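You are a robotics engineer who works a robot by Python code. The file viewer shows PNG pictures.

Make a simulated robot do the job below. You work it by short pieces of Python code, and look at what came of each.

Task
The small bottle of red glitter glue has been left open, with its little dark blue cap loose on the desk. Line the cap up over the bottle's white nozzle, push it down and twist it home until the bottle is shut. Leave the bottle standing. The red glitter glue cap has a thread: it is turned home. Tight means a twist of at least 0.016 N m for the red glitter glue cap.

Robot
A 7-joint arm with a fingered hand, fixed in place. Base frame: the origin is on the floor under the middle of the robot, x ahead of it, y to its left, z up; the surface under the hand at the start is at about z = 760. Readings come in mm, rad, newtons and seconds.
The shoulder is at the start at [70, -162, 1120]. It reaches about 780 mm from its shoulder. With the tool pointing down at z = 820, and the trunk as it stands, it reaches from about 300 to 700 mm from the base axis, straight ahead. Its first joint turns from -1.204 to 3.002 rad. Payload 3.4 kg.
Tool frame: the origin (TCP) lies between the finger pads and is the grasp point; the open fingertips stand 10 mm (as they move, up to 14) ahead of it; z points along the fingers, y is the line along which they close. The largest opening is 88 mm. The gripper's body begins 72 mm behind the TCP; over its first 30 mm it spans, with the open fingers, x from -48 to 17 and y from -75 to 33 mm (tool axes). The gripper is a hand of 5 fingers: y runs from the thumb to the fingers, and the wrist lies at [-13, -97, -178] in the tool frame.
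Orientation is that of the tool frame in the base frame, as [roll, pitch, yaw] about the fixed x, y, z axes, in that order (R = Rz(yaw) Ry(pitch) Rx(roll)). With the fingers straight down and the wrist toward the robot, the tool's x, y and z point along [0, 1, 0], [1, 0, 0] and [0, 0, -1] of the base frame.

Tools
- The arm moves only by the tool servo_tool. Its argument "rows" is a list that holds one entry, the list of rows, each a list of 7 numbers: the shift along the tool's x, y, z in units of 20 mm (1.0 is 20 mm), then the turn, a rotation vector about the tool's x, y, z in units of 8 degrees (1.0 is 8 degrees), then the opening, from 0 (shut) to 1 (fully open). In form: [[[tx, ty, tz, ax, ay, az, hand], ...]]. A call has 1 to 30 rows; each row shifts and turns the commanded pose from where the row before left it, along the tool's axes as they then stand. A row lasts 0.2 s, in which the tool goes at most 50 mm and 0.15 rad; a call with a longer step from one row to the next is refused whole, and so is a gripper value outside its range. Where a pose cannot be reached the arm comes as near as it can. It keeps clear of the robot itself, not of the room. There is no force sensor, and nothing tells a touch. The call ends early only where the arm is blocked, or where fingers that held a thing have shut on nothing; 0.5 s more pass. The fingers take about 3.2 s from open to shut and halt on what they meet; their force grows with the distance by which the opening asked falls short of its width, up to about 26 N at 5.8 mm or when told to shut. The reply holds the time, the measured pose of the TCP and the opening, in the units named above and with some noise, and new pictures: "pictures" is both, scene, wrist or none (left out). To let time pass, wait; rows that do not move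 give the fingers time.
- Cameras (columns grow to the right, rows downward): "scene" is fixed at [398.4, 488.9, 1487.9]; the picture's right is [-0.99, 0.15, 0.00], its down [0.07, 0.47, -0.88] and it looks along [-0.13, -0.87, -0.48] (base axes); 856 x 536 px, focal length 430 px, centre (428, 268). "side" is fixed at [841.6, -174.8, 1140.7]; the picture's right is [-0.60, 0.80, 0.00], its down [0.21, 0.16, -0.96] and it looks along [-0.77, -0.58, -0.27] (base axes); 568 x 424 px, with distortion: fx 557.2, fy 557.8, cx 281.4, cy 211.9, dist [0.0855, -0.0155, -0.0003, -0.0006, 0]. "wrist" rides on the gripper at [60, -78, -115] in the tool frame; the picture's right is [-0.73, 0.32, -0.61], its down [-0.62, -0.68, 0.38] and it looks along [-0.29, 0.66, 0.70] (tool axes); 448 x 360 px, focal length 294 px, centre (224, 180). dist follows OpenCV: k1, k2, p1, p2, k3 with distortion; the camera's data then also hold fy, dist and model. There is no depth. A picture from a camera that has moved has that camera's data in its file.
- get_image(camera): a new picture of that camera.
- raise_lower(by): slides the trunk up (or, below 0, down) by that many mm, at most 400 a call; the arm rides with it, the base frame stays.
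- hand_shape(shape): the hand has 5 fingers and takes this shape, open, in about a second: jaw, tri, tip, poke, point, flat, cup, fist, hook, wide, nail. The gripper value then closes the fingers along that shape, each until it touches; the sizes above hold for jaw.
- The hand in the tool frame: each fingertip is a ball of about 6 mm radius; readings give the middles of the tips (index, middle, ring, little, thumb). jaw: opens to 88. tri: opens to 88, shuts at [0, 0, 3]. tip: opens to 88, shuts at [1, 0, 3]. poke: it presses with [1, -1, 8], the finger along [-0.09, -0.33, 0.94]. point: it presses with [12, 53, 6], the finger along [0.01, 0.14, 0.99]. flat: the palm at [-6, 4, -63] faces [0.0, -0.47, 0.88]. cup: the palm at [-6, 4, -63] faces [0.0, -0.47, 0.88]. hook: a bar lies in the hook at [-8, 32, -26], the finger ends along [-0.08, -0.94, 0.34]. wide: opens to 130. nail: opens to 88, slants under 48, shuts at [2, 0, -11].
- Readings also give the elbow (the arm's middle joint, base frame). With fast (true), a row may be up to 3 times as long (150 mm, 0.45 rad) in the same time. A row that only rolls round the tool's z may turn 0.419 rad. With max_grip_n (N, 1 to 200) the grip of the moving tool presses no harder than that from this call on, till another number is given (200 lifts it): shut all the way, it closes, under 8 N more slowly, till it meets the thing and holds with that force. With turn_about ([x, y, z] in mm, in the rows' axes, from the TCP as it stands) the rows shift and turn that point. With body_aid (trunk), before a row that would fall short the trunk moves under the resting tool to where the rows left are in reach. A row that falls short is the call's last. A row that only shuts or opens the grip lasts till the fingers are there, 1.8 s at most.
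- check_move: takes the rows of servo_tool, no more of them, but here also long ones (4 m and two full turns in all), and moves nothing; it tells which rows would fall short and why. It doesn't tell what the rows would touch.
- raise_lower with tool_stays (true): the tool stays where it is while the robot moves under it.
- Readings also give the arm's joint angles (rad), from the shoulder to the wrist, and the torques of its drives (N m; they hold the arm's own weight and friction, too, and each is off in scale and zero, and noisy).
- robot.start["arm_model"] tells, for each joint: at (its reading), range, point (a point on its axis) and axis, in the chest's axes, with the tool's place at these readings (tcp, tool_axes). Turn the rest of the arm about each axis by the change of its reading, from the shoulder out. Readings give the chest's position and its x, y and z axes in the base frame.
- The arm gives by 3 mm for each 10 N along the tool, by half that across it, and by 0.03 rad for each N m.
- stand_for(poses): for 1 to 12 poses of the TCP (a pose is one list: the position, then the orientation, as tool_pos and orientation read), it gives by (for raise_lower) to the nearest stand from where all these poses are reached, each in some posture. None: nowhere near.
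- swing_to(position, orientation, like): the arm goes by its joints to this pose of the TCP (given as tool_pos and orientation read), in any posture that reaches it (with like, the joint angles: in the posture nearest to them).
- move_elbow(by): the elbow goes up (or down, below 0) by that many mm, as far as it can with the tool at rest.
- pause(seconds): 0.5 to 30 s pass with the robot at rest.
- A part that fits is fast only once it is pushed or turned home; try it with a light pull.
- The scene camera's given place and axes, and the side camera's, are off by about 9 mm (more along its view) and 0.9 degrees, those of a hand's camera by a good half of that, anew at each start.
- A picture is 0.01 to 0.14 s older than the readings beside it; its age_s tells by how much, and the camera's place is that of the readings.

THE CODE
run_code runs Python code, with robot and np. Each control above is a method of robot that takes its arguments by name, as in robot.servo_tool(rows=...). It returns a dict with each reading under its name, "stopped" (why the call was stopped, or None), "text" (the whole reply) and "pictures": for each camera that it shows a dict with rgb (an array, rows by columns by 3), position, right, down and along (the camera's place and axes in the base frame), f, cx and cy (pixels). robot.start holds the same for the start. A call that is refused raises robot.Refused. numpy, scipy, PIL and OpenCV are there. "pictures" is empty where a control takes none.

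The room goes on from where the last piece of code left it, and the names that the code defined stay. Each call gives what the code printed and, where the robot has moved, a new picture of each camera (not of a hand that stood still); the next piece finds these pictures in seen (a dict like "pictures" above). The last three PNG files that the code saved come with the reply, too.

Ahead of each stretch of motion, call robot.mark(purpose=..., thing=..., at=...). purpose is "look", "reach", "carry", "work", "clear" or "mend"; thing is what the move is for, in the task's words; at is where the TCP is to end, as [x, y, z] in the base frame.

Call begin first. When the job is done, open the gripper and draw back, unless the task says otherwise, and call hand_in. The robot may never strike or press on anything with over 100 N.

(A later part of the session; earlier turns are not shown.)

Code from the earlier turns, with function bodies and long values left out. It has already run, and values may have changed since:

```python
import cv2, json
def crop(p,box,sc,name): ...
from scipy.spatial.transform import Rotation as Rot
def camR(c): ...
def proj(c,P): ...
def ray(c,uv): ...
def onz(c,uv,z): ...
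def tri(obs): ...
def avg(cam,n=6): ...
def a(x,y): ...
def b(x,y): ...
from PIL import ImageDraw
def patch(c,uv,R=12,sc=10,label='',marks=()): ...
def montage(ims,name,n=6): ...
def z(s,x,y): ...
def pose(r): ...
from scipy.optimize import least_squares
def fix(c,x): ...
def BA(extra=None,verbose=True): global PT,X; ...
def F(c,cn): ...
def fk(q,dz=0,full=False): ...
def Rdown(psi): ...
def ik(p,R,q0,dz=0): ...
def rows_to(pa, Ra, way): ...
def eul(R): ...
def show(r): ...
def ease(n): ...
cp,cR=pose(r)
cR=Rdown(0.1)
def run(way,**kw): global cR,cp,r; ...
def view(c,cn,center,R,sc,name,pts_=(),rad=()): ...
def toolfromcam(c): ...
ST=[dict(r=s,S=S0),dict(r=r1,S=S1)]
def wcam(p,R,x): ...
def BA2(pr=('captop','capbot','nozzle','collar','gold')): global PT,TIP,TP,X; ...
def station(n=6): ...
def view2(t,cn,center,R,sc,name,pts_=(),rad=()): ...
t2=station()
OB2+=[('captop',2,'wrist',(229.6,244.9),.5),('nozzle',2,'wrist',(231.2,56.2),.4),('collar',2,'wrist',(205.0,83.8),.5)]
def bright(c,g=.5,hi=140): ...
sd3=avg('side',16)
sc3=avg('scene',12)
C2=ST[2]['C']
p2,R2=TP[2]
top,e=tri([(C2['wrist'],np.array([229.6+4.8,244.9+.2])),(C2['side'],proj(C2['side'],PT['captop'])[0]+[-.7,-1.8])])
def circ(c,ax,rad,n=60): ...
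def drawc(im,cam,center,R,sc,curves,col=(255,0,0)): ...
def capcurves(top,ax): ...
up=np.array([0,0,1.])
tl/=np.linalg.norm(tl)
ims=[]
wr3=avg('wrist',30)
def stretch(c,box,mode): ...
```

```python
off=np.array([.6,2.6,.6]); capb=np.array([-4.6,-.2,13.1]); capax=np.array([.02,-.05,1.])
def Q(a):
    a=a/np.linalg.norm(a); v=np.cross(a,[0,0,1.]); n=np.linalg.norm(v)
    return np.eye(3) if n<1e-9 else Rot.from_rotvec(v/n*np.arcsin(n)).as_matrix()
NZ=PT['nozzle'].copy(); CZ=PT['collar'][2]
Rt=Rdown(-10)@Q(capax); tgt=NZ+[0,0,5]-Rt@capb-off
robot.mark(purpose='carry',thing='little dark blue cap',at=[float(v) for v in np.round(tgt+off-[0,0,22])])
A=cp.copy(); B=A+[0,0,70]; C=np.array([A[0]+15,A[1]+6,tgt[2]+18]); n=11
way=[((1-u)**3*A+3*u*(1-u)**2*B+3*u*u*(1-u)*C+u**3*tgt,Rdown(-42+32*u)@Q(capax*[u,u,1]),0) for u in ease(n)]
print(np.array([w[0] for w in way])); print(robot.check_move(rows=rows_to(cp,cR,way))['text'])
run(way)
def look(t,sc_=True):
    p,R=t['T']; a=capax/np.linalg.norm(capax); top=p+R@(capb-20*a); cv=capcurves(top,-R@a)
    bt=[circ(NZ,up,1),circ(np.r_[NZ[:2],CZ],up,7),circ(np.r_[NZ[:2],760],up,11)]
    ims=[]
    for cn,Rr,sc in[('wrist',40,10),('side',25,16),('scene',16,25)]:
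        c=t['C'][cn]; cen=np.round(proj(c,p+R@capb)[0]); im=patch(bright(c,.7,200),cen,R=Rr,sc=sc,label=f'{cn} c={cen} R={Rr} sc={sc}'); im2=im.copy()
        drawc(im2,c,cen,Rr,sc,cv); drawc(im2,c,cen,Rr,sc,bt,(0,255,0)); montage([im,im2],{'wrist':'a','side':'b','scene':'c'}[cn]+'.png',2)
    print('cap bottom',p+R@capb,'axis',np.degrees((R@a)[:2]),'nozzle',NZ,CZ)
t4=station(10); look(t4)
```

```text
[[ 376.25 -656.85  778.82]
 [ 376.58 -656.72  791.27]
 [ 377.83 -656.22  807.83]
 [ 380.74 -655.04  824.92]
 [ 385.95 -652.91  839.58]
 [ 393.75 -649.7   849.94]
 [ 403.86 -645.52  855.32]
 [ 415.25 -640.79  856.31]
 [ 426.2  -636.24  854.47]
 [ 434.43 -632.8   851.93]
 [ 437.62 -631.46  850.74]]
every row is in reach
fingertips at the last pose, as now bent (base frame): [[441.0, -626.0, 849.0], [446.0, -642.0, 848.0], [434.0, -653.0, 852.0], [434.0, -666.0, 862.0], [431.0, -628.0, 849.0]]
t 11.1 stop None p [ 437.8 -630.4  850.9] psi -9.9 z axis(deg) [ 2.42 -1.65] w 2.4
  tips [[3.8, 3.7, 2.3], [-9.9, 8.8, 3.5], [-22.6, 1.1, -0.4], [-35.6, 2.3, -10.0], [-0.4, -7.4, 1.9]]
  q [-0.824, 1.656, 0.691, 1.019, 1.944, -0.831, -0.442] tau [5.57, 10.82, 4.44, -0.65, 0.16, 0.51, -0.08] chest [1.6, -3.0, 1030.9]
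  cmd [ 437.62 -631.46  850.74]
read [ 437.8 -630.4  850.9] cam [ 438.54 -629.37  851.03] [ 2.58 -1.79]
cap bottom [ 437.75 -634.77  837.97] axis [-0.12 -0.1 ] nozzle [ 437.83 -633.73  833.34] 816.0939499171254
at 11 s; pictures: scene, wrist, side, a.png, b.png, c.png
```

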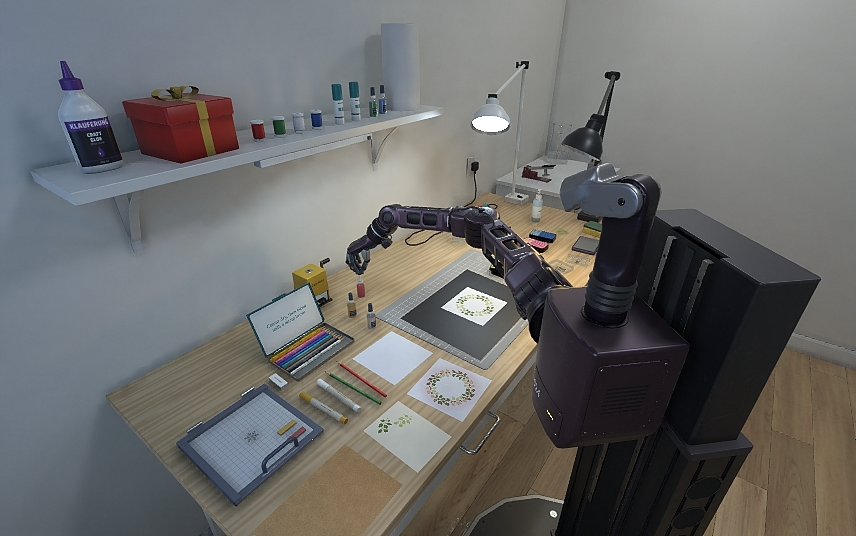

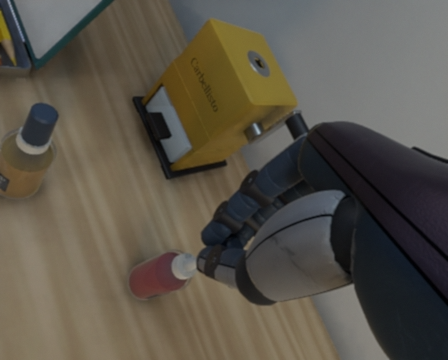

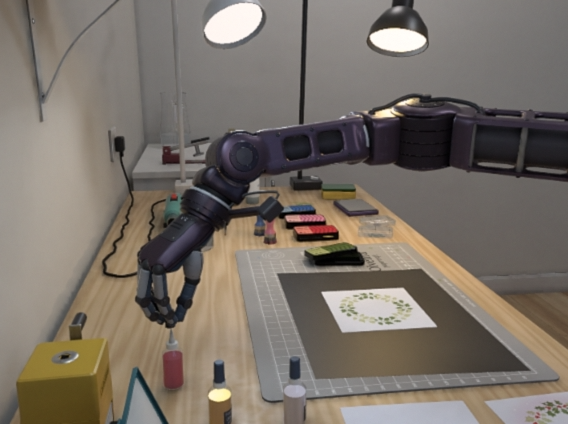

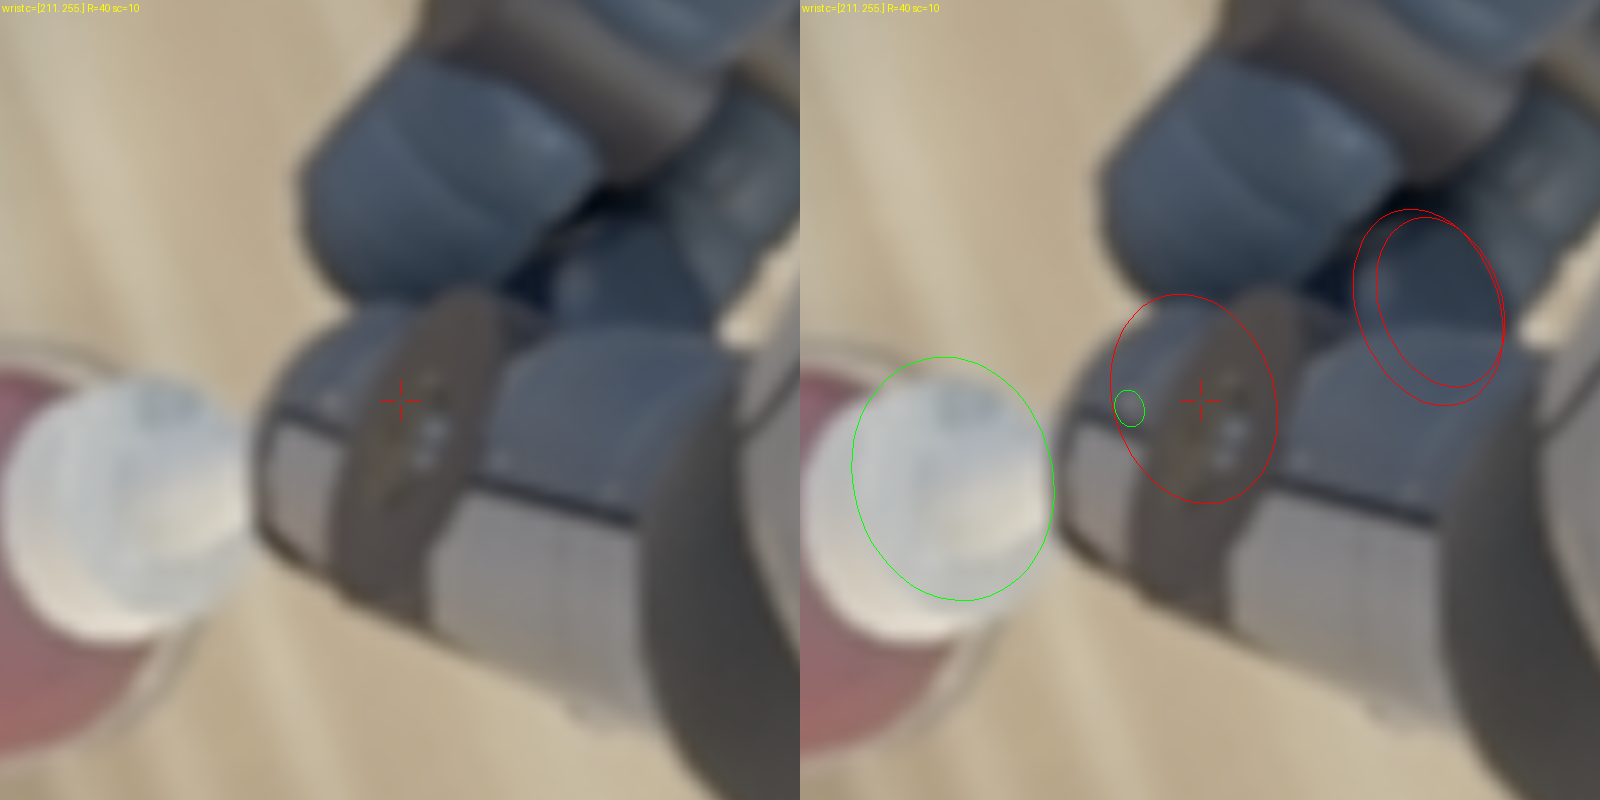

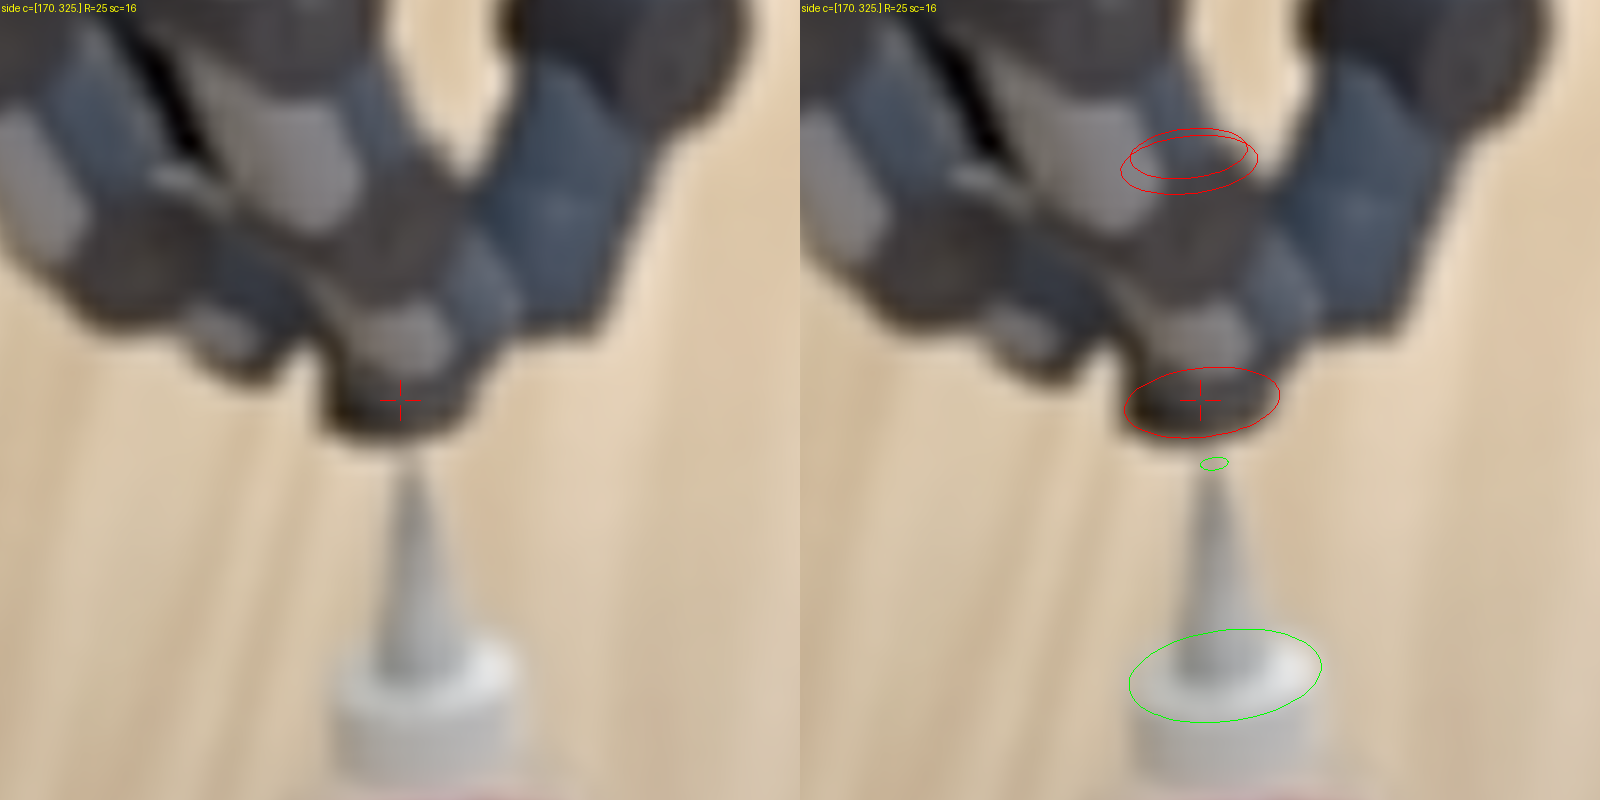

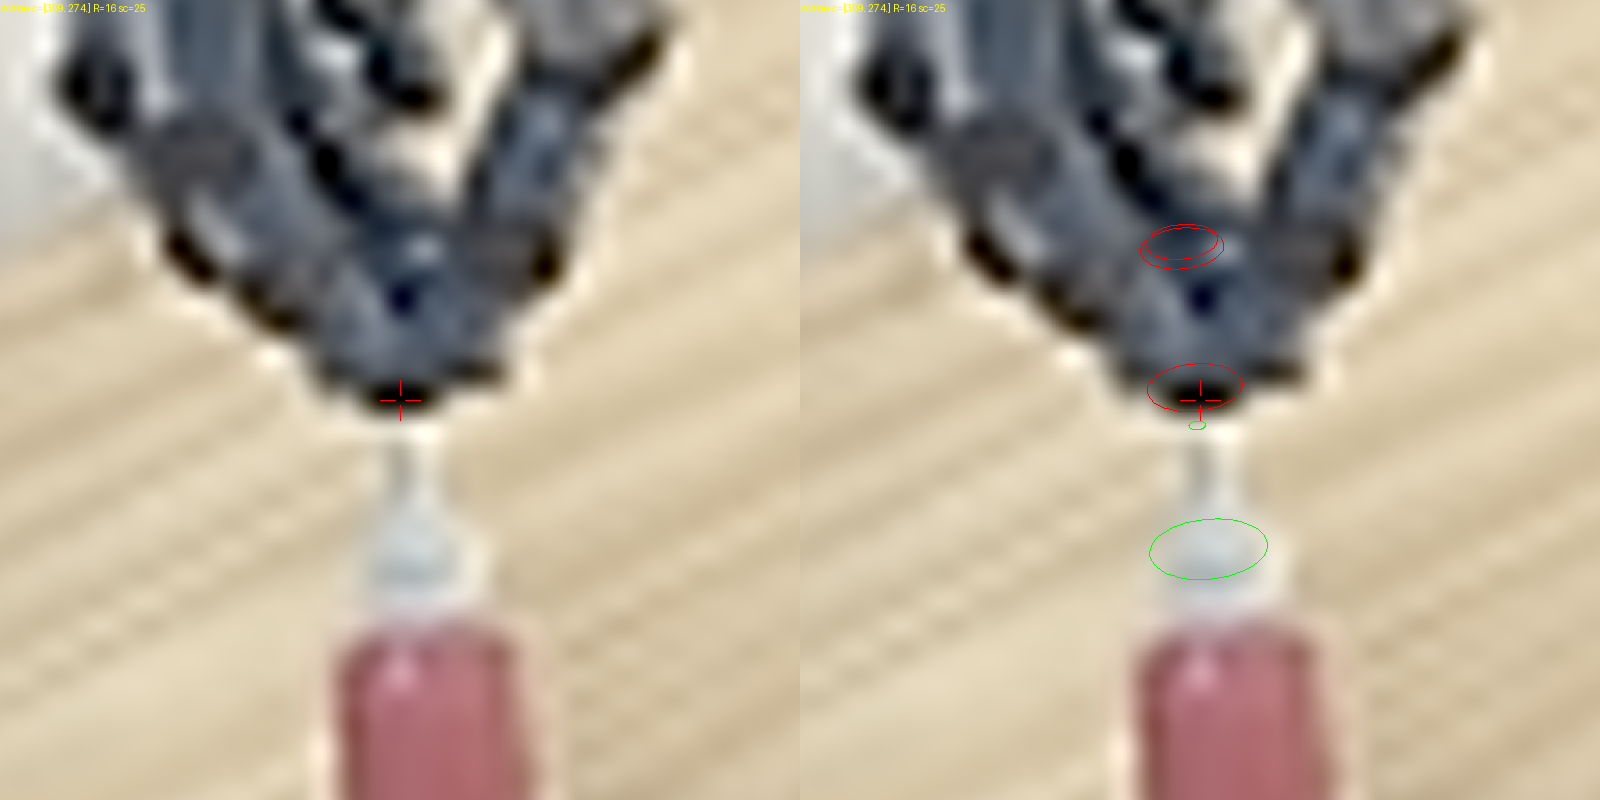

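```python
c=t4['C']['wrist']
def ov(c,cen,Rr,sc,curves,g=(.8,200)):
    cen=np.round(cen); return drawc(patch(bright(c,*g),cen,R=Rr,sc=sc,label=f'c={cen} R={Rr} sc={sc}'),c,cen,Rr,sc,curves,(0,255,0))
hole=tri([(t4['C']['scene'],z(2,619,541)),(t4['C']['side'],z(3,196,1070))])[0]
print(proj(c,[PT['gold'],hole,PT['collar']]))
montage([ov(c,proj(c,PT['gold'])[0],20,14,[circ(PT['gold'],up,4.2)],(.8,120)),ov(c,proj(c,hole)[0],20,14,[circ(hole,up,13)]),ov(c,proj(c,PT['collar'])[0],20,14,[circ(PT['collar'],up,7)],(1.5,200)),
 ov(t4['C']['side'],proj(t4['C']['side'],hole)[0],20,14,[circ(hole,up,13)]),ov(t4['C']['side'],proj(t4['C']['side'],PT['gold'])[0],20,14,[circ(PT['gold'],up,4.2)])],'a.png',3)
```

```text
[[ 46.81 112.98]
 [260.14  69.61]
 [186.52 262.62]]
at 11 s; pictures: a.png
```

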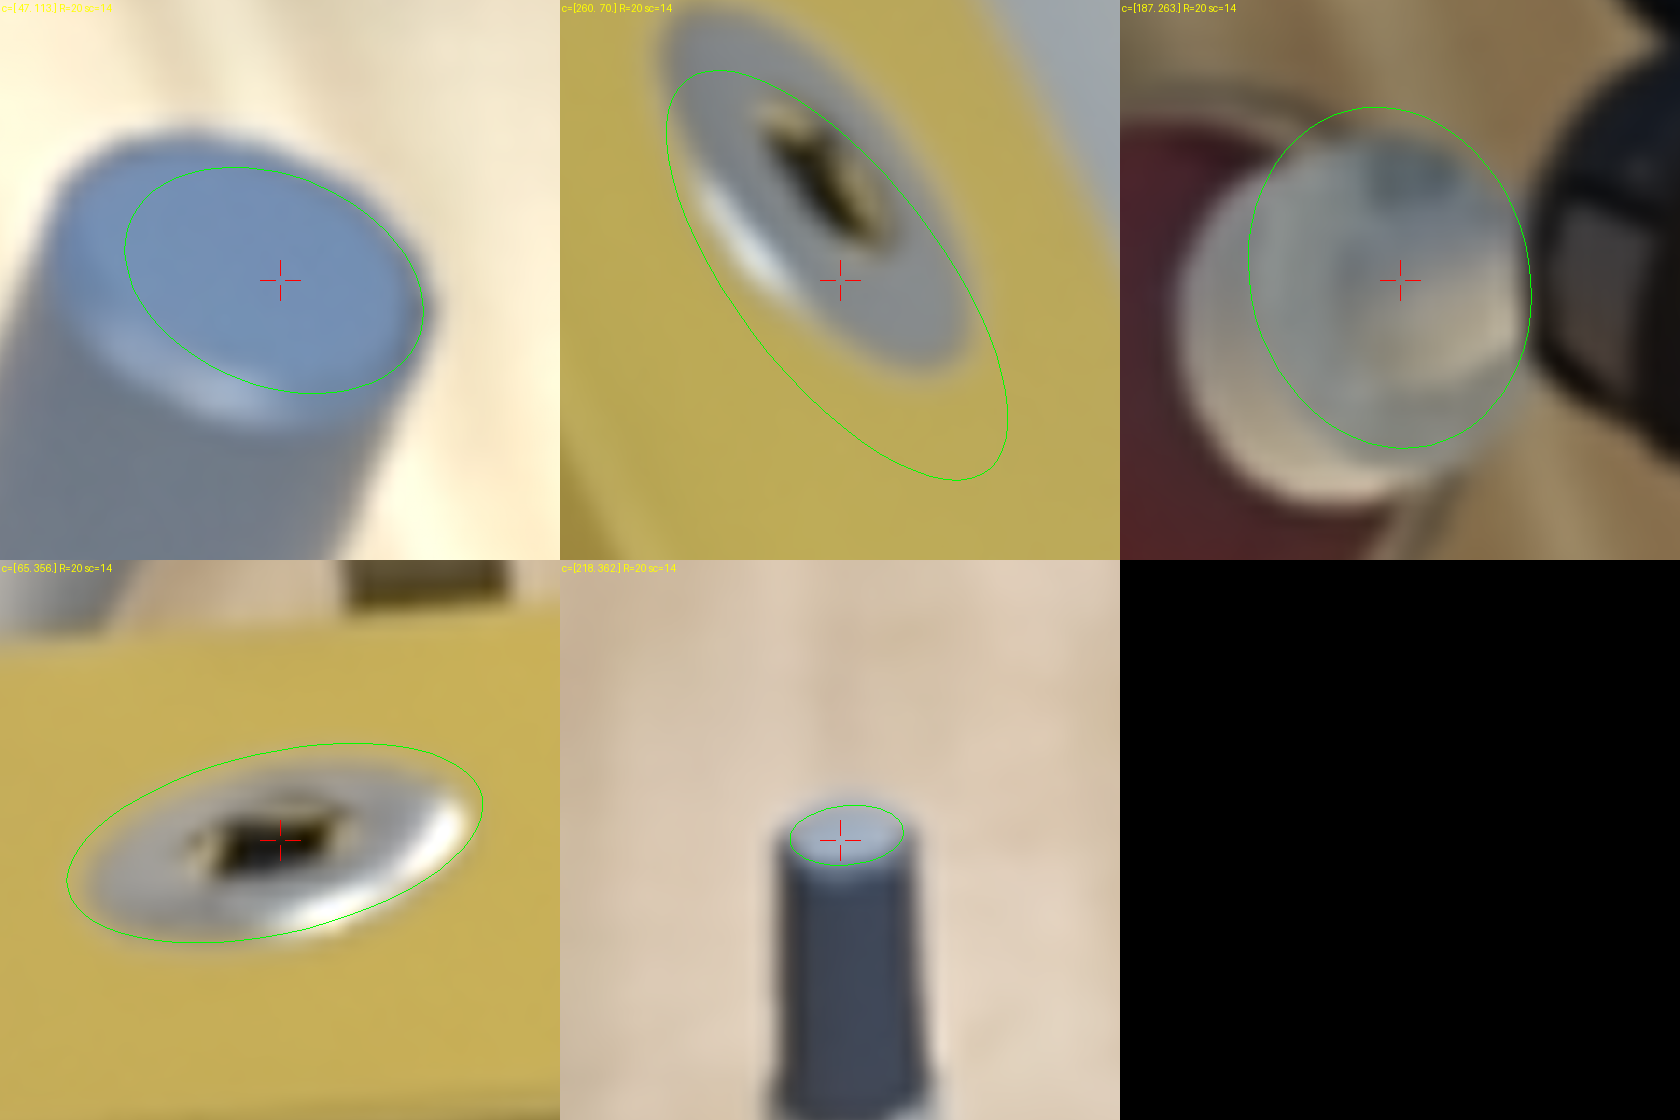

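```python
ST.append(t4)
OB2+=[('gold',3,'wrist',(44.5,111.7),.6),('hole',3,'wrist',(258.2,63.7),.6),('hole',3,'side',(64.6,356.9),.4),('collar',3,'wrist',(187.3,264.5),.5)]
BA2()
p4,R4=TP[3]; C4=ST[3]['C']; p2,R2=TP[2]
def f(x):
    b_,t_=x[:3],x[3:]
    return np.r_[(proj(C4['side'],p4+R4@b_)[0]-[169.8,325.55])/.2,(proj(C4['side'],p2+R2@b_)[0]-[197.2,355.5])/.35,
      (proj(C4['scene'],p4+R4@b_)[0][:1]-proj(C4['scene'],np.r_[PT['nozzle'][:2],838])[0][:1]-.05)/.2,
      (proj(C4['wrist'],p4+R4@t_)[0]-[234.8,245.1])/.5,(proj(C4['side'],p2+R2@t_)[0]-proj(C4['side'],PT['captop'])[0]-[-.7,-1.8])/.3,(np.linalg.norm(b_-t_)-19.9)/.1]
o=least_squares(f,np.r_[capb,-5,.8,-6.9]); print(o.x,o.fun,np.sqrt(np.diag(np.linalg.inv(o.jac.T@o.jac))))
print('bottom',p4+R4@o.x[:3],'top',p4+R4@o.x[3:],'nozzle',PT['nozzle'],PT['collar'])
```

```text
cost 31.689920302314246 desk [760.27 762.8 ]
[0.38 0.22 3.43] [ 1.14 -0.02  0.18]
[ 3.88 -1.97 -6.73] [-0.04 -0.13 -0.15]
[ 2.13 -3.64  2.36] [-0.05  0.17 -0.08]
captop [ 375.34 -656.63  779.92] in tool [-35.82 -60.8   68.85]
capbot [ 375.34 -656.63  760.23] in tool [-35.4  -61.75  88.5 ]
nozzle [ 437.44 -634.27  833.07] in tool [-4.24 -0.95 17.84]
collar [ 437.47 -634.26  815.94] in tool [-3.86 -1.75 34.95]
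gold [ 463.28 -533.47  837.07] in tool [99.4   7.4  11.98]
st 0 [ 318.07 -446.14  993.94] [ 317.9 -447.2  994.4] [ 318.02 -445.31  993.65] [-0.    0.04]
st 1 [ 374.88 -655.52  812.73] [ 374.9 -655.7  812.7] [ 375.08 -655.05  812.99] [-0.05 -0.1 ]
st 2 [ 377.12 -654.39  774.58] [ 376.4 -654.4  774.5] [ 378.11 -654.06  774.06] [-0.12 -0.08]
st 3 [ 438.32 -629.72  850.84] [ 437.8 -630.4  850.9] [ 438.54 -629.37  851.03] [ 2.52 -1.7 ]
{(0, 0): [5.1, 49.3, 2.9], (0, 1): [-9.3, 50.1, 3.9], (0, 2): [-23.2, 50.1, -0.0], (0, 4): [1.0, -49.5, 1.8], (1, 0): [4.8, 21.2, 2.4], (1, 1): [-8.8, 20.9, 3.1], (1, 4): [0.4, -21.8, 2.5], (2, 0): [4.7, 15.5, 3.5], (2, 1): [-9.0, 16.0, 3.2], (2, 4): [0.4, -14.3, 1.9]}
[('lid1', 0, 'scene', [0.0, -1.1]), ('tip1', 0, 'side', [-0.1, -0.8]), ('tip4', 0, 'side', [0.3, -0.6]), ('tip0', 0, 'wrist', [-0.7, 0.4]), ('tip2', 0, 'wrist', [-0.5, 0.7]), ('tip0', 1, 'wrist', [0.2, -0.6]), ('tip4', 1, 'wrist', [-0.5, 0.1]), ('tip0', 2, 'wrist', [-0.4, 0.6]), ('tip0', 2, 'side', [-0.6, 0.1])]
[-4.99 -0.08 13.44 -5.08  0.99 -6.45] [ 0.34  0.1   0.16 -1.15 -1.1   0.18  0.26 -0.13  0.93  0.19] [0.54 0.29 0.3  0.34 0.28 0.32]
bottom [ 437.97 -635.03  837.52] top [ 438.14 -634.71  857.43] nozzle [ 437.44 -634.27  833.07] [ 437.47 -634.26  815.94]
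at 11 s; pictures: none, as the robot has not moved
```

```python
capb=o.x[:3].copy(); capax=(o.x[:3]-o.x[3:])/19.9; NZ=PT['nozzle'].copy(); CZ=PT['collar'][2]; off=p4-cp; print(off)
def at_(b,psi,h=0):
    R=Rdown(psi)@Q(capax); return (np.array(b,float)-R@capb-off,R,h)
run([at_([NZ[0],NZ[1],zz],-10) for zz in (835.5,832,828,824.5,822,821)])
t5=station(8); look(t5)
```

```text
[0.7  1.74 0.1 ]
t 12.7 stop None p [ 437.3 -630.5  834. ] psi -9.9 z axis(deg) [ 3.09 -0.83] w 2.4
  tips [[3.8, 3.7, 2.3], [-9.9, 8.8, 3.5], [-22.6, 1.1, -0.4], [-35.6, 2.3, -10.0], [-0.4, -7.4, 1.9]]
  q [-0.885, 1.663, 0.672, 0.998, 2.049, -0.775, -0.497] tau [5.75, 10.08, 4.52, -0.86, 0.19, 0.47, -0.08] chest [1.7, -3.0, 1030.9]
  cmd [ 436.99 -630.92  834.31]
read [ 437.3 -630.5  834. ] cam [ 438.09 -629.6   835.08] [ 3.07 -0.81]
cap bottom [ 437.48 -635.15  821.14] axis [ 0.08 -0.03] nozzle [ 437.44 -634.27  833.07] 815.937815564828
at 13 s; pictures: scene, wrist, side, a.png, b.png, c.png
```

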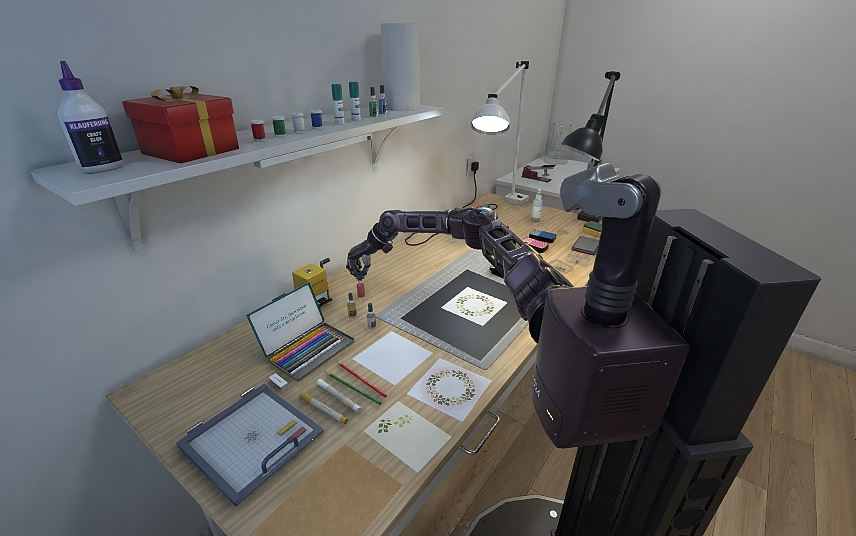

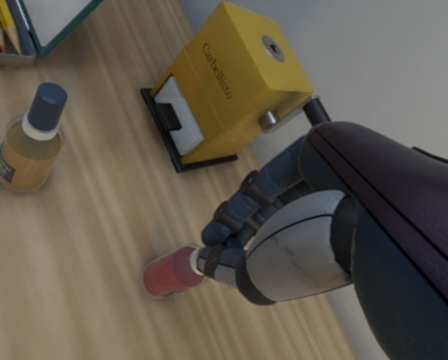

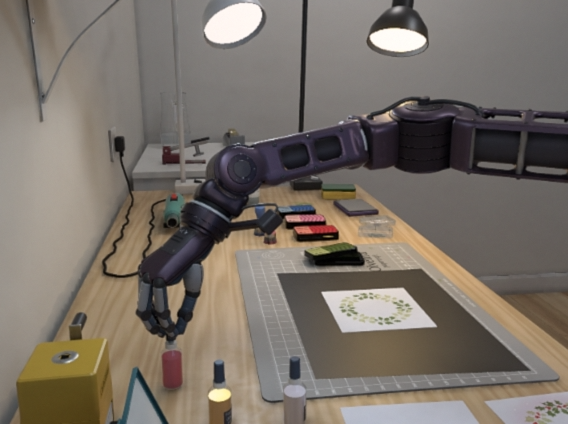

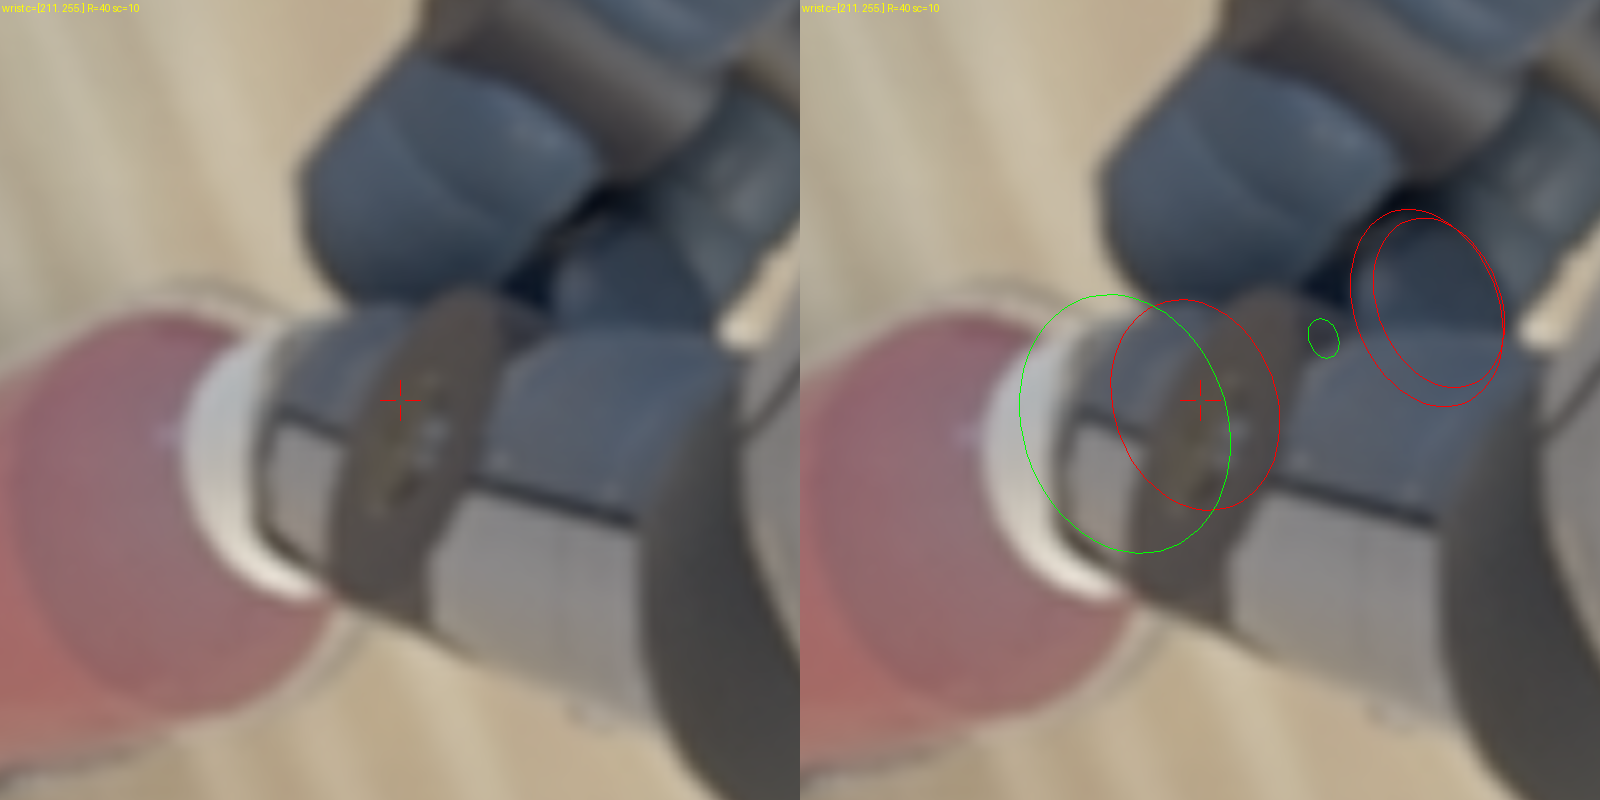

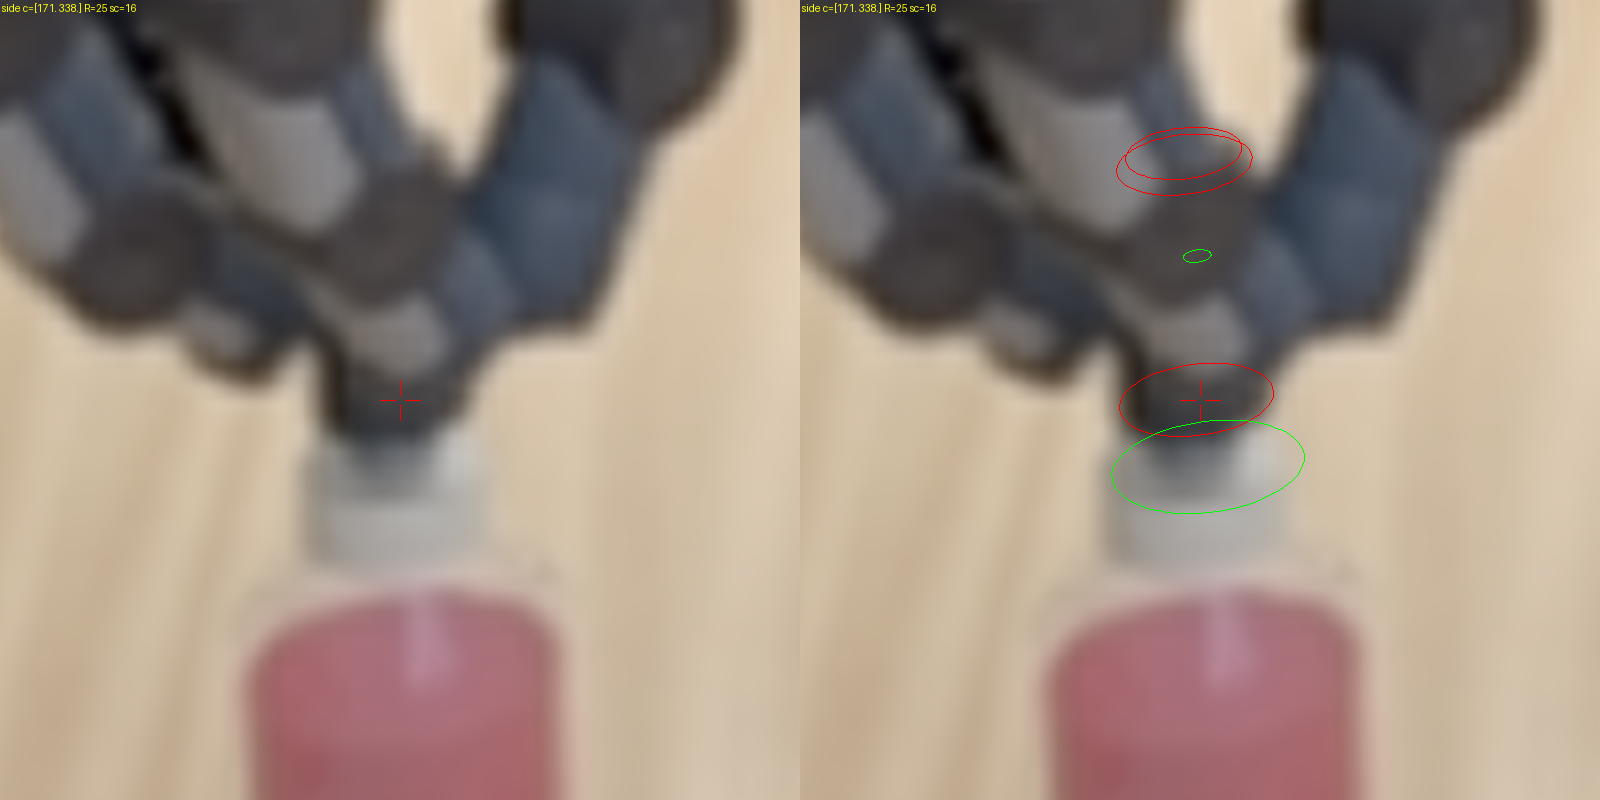

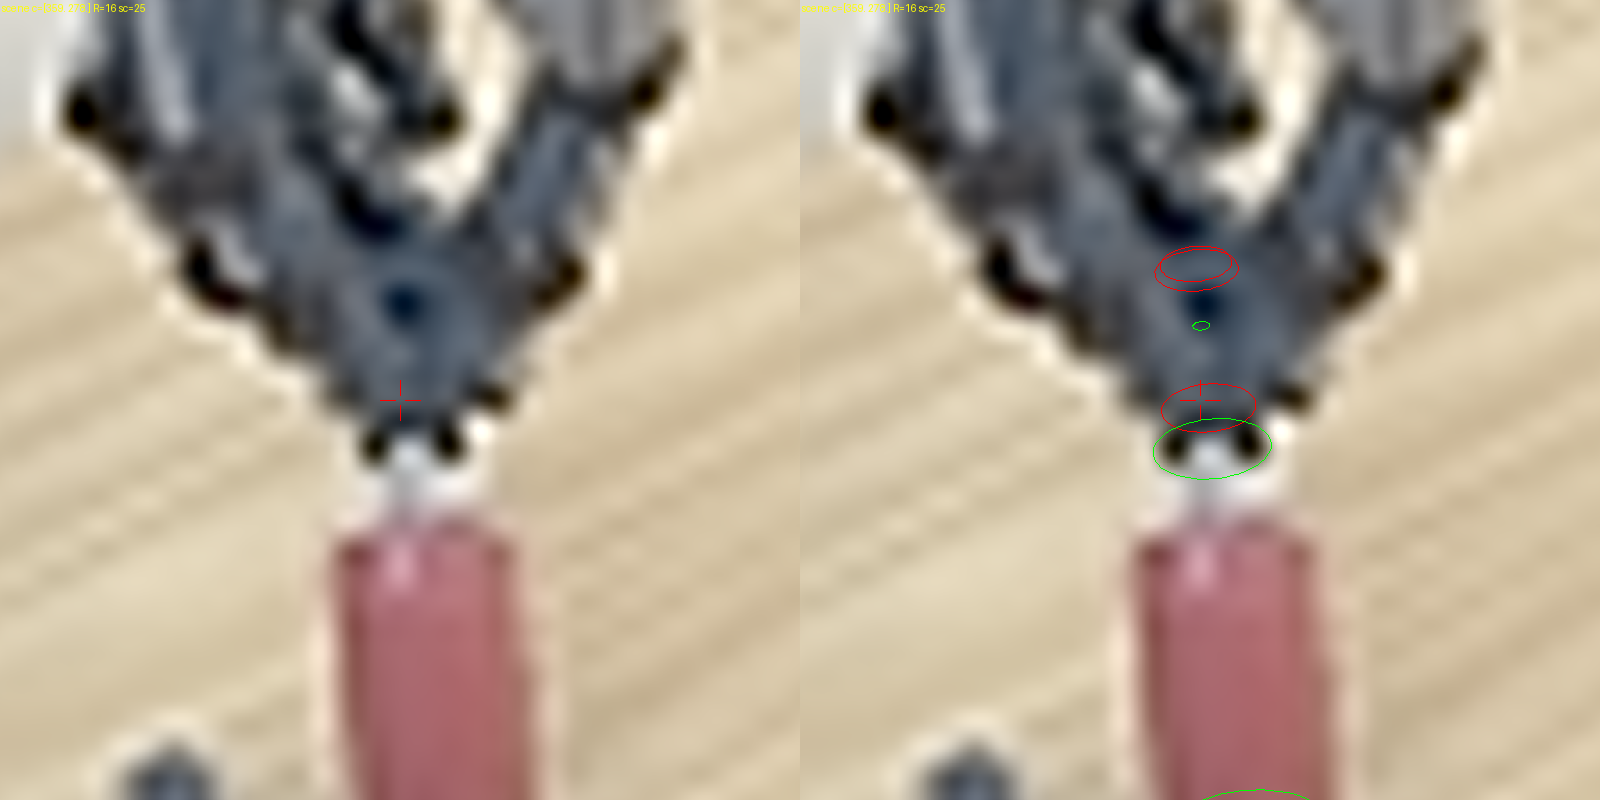

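```python
def redness(c): f=c['rgbf']; return ((f[...,0]-f[...,1])/(f.sum(2)+10)).astype(np.float32)
def shift(a_,b_,box):
    x0,y0,x1,y1=box; A=a_[y0:y1,x0:x1]; gx,gy=np.meshgrid(np.arange(x0,x1),np.arange(y0,y1))
    from scipy.ndimage import map_coordinates
    sub=b_[y0-20:y1+20,x0-20:x1+20].astype(float)
    def f(x): return (x[2]*map_coordinates(sub,[gy-y0+20+x[1],gx-x0+20+x[0]],order=3)+x[3]-A).ravel()
    return least_squares(f,[0.01,0.01,1,0]).x[:2]
def bottle(t,ref=None):
    ref=ref or t4
    a_,b_=redness(ref['S']['side']),redness(t['S']['side']); print('side upper',shift(a_,b_,(159,347,187,362)),'lower',shift(a_,b_,(159,376,188,392)))
    a_,b_=redness(ref['S']['scene']),redness(t['S']['scene']); print('scene upper',shift(a_,b_,(354,281,368,289)),'lower',shift(a_,b_,(355,291,368,300)))
bottle(t5)
montage([patch(bright(t['S']['side'],.8,200),(173,360),R=40,sc=9) for t in(t4,t5)],'a.png',2)
montage([patch(bright(t['S']['wrist'],.8,160),(172,272),R=40,sc=9) for t in(t4,t5)],'b.png',2)
```

```text
side upper [-0.91 -0.26] lower [-0.94 -0.31]
scene upper [-0.1  -0.26] lower [-0.05 -0.21]
at 13 s; pictures: a.png, b.png
```

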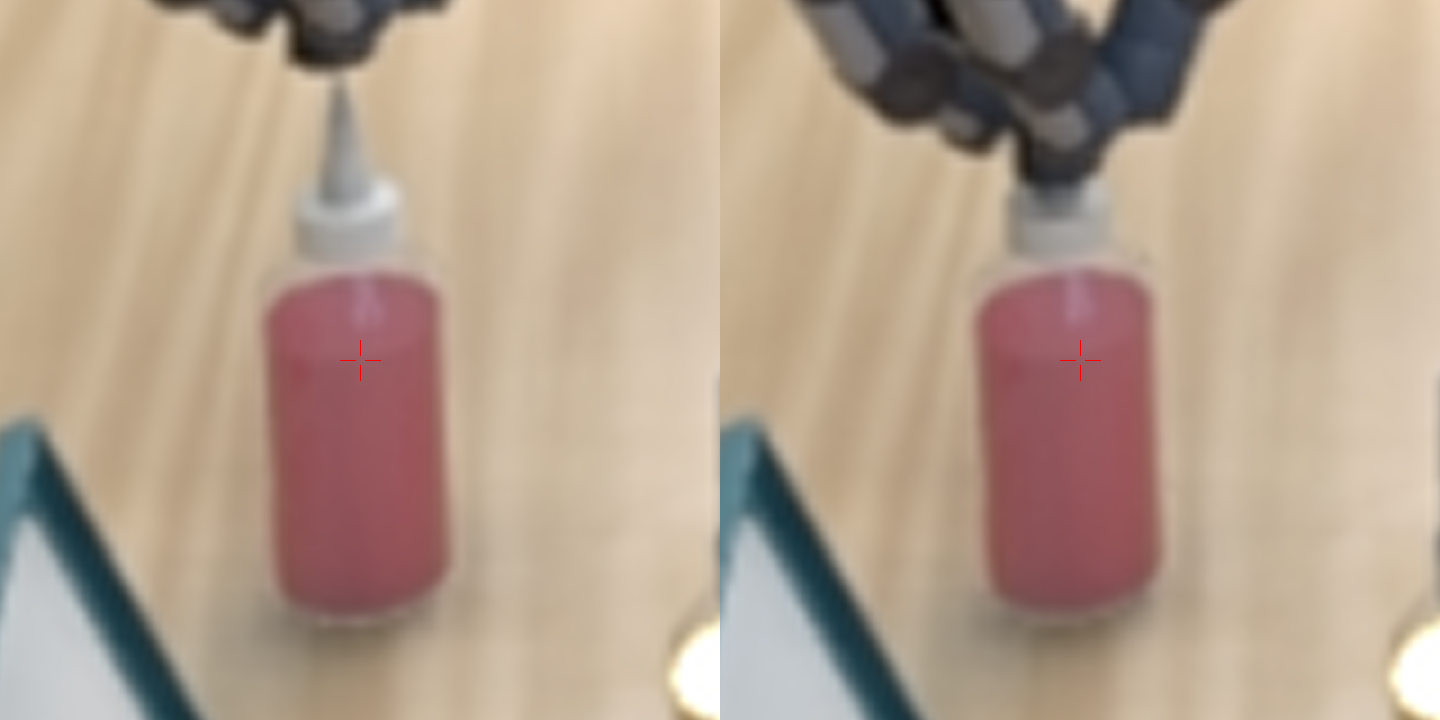

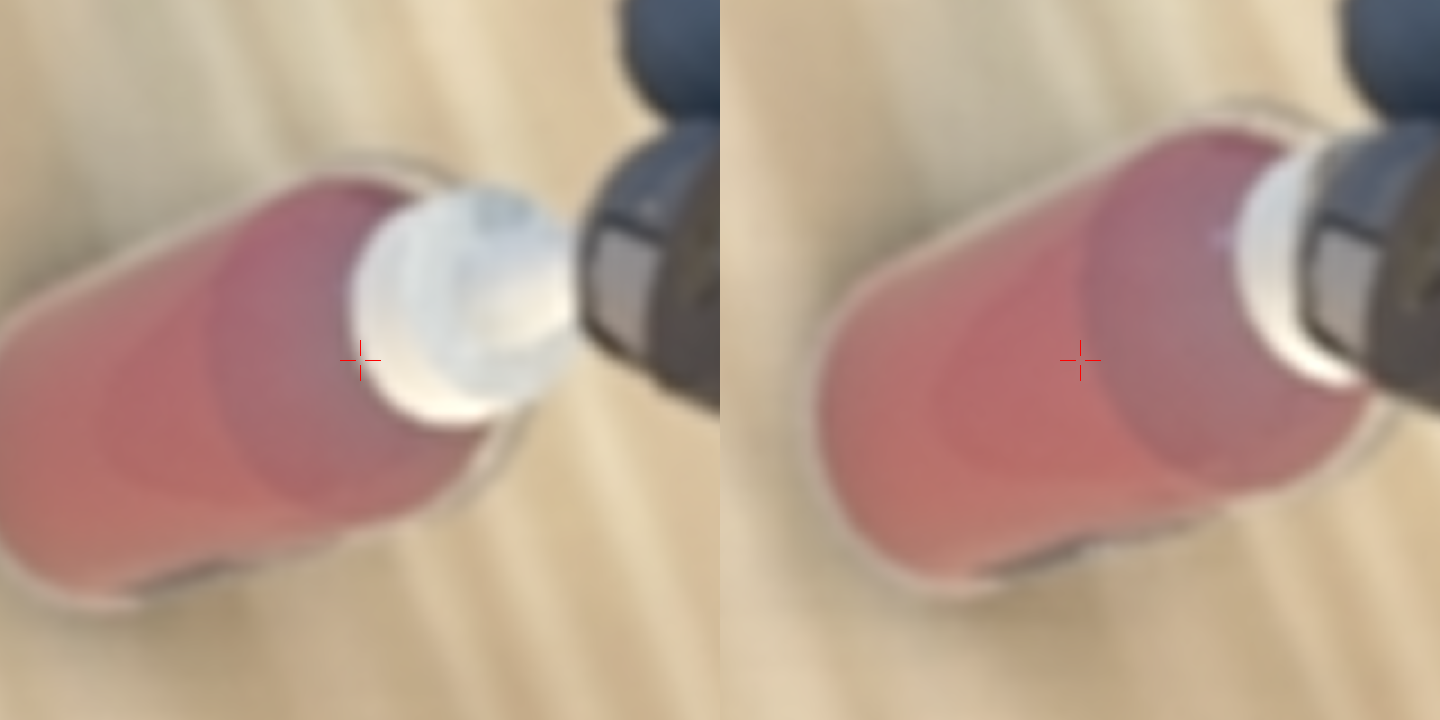

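```python
robot.mark(purpose='work',thing='little dark blue cap: push it down on the nozzle',at=[438,-630,831])
run([at_([NZ[0],NZ[1],zz],-10) for zz in (820,819,818.2)])
t6=station(8); look(t6); bottle(t6)
def lum(c): return c['rgbf'].mean(2).astype(np.float32)
def hand(t,ref):
    print('hand side px',shift(lum(ref['S']['side']),lum(t['S']['side']),(135,245,215,285)),'fingers',shift(lum(ref['S']['side']),lum(t['S']['side']),(135,305,200,335)),'cap in wrist',shift(lum(ref['S']['wrist']),lum(t['S']['wrist']),(223,236,242,246)))
hand(t6,t5); print(proj(t6['C']['side'],[[437,-635,830],[437,-635,829],[420,-635,900],[420,-635,899]]))
```

```text
t 13.7 stop None p [ 437.4 -630.   833.7] psi -9.9 z axis(deg) [ 3.09 -0.83] w 2.6
  tips [[3.8, 3.7, 2.3], [-10.1, 9.4, 3.1], [-22.6, 1.1, -0.4], [-35.6, 2.3, -10.0], [-0.4, -7.4, 1.9]]
  q [-0.888, 1.662, 0.67, 0.998, 2.054, -0.77, -0.501] tau [5.28, 9.64, 4.06, -1.0, 0.04, 0.29, -0.09] chest [1.6, -2.8, 1030.9]
  cmd [ 436.99 -630.92  831.51]
read [ 437.4 -630.   833.7] cam [ 438.27 -629.62  833.41] [ 3.06 -0.77]
cap bottom [ 437.62 -634.9   820.15] axis [ 0.08 -0.01] nozzle [ 437.44 -634.27  833.07] 815.937815564828
side upper [ 0.32 -0.08] lower [ 0.86 -0.16]
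scene upper [ 0.06 -0.03] lower [ 0.03 -0.01]
hand side px [0.35 1.19] fingers [0.42 1.26] cap in wrist [ 0.47 -0.39]
[[170.81 331.06]
 [170.85 331.83]
 [178.71 271.49]
 [178.75 272.28]]
at 14 s; pictures: scene, wrist, side, a.png, b.png, c.png
```

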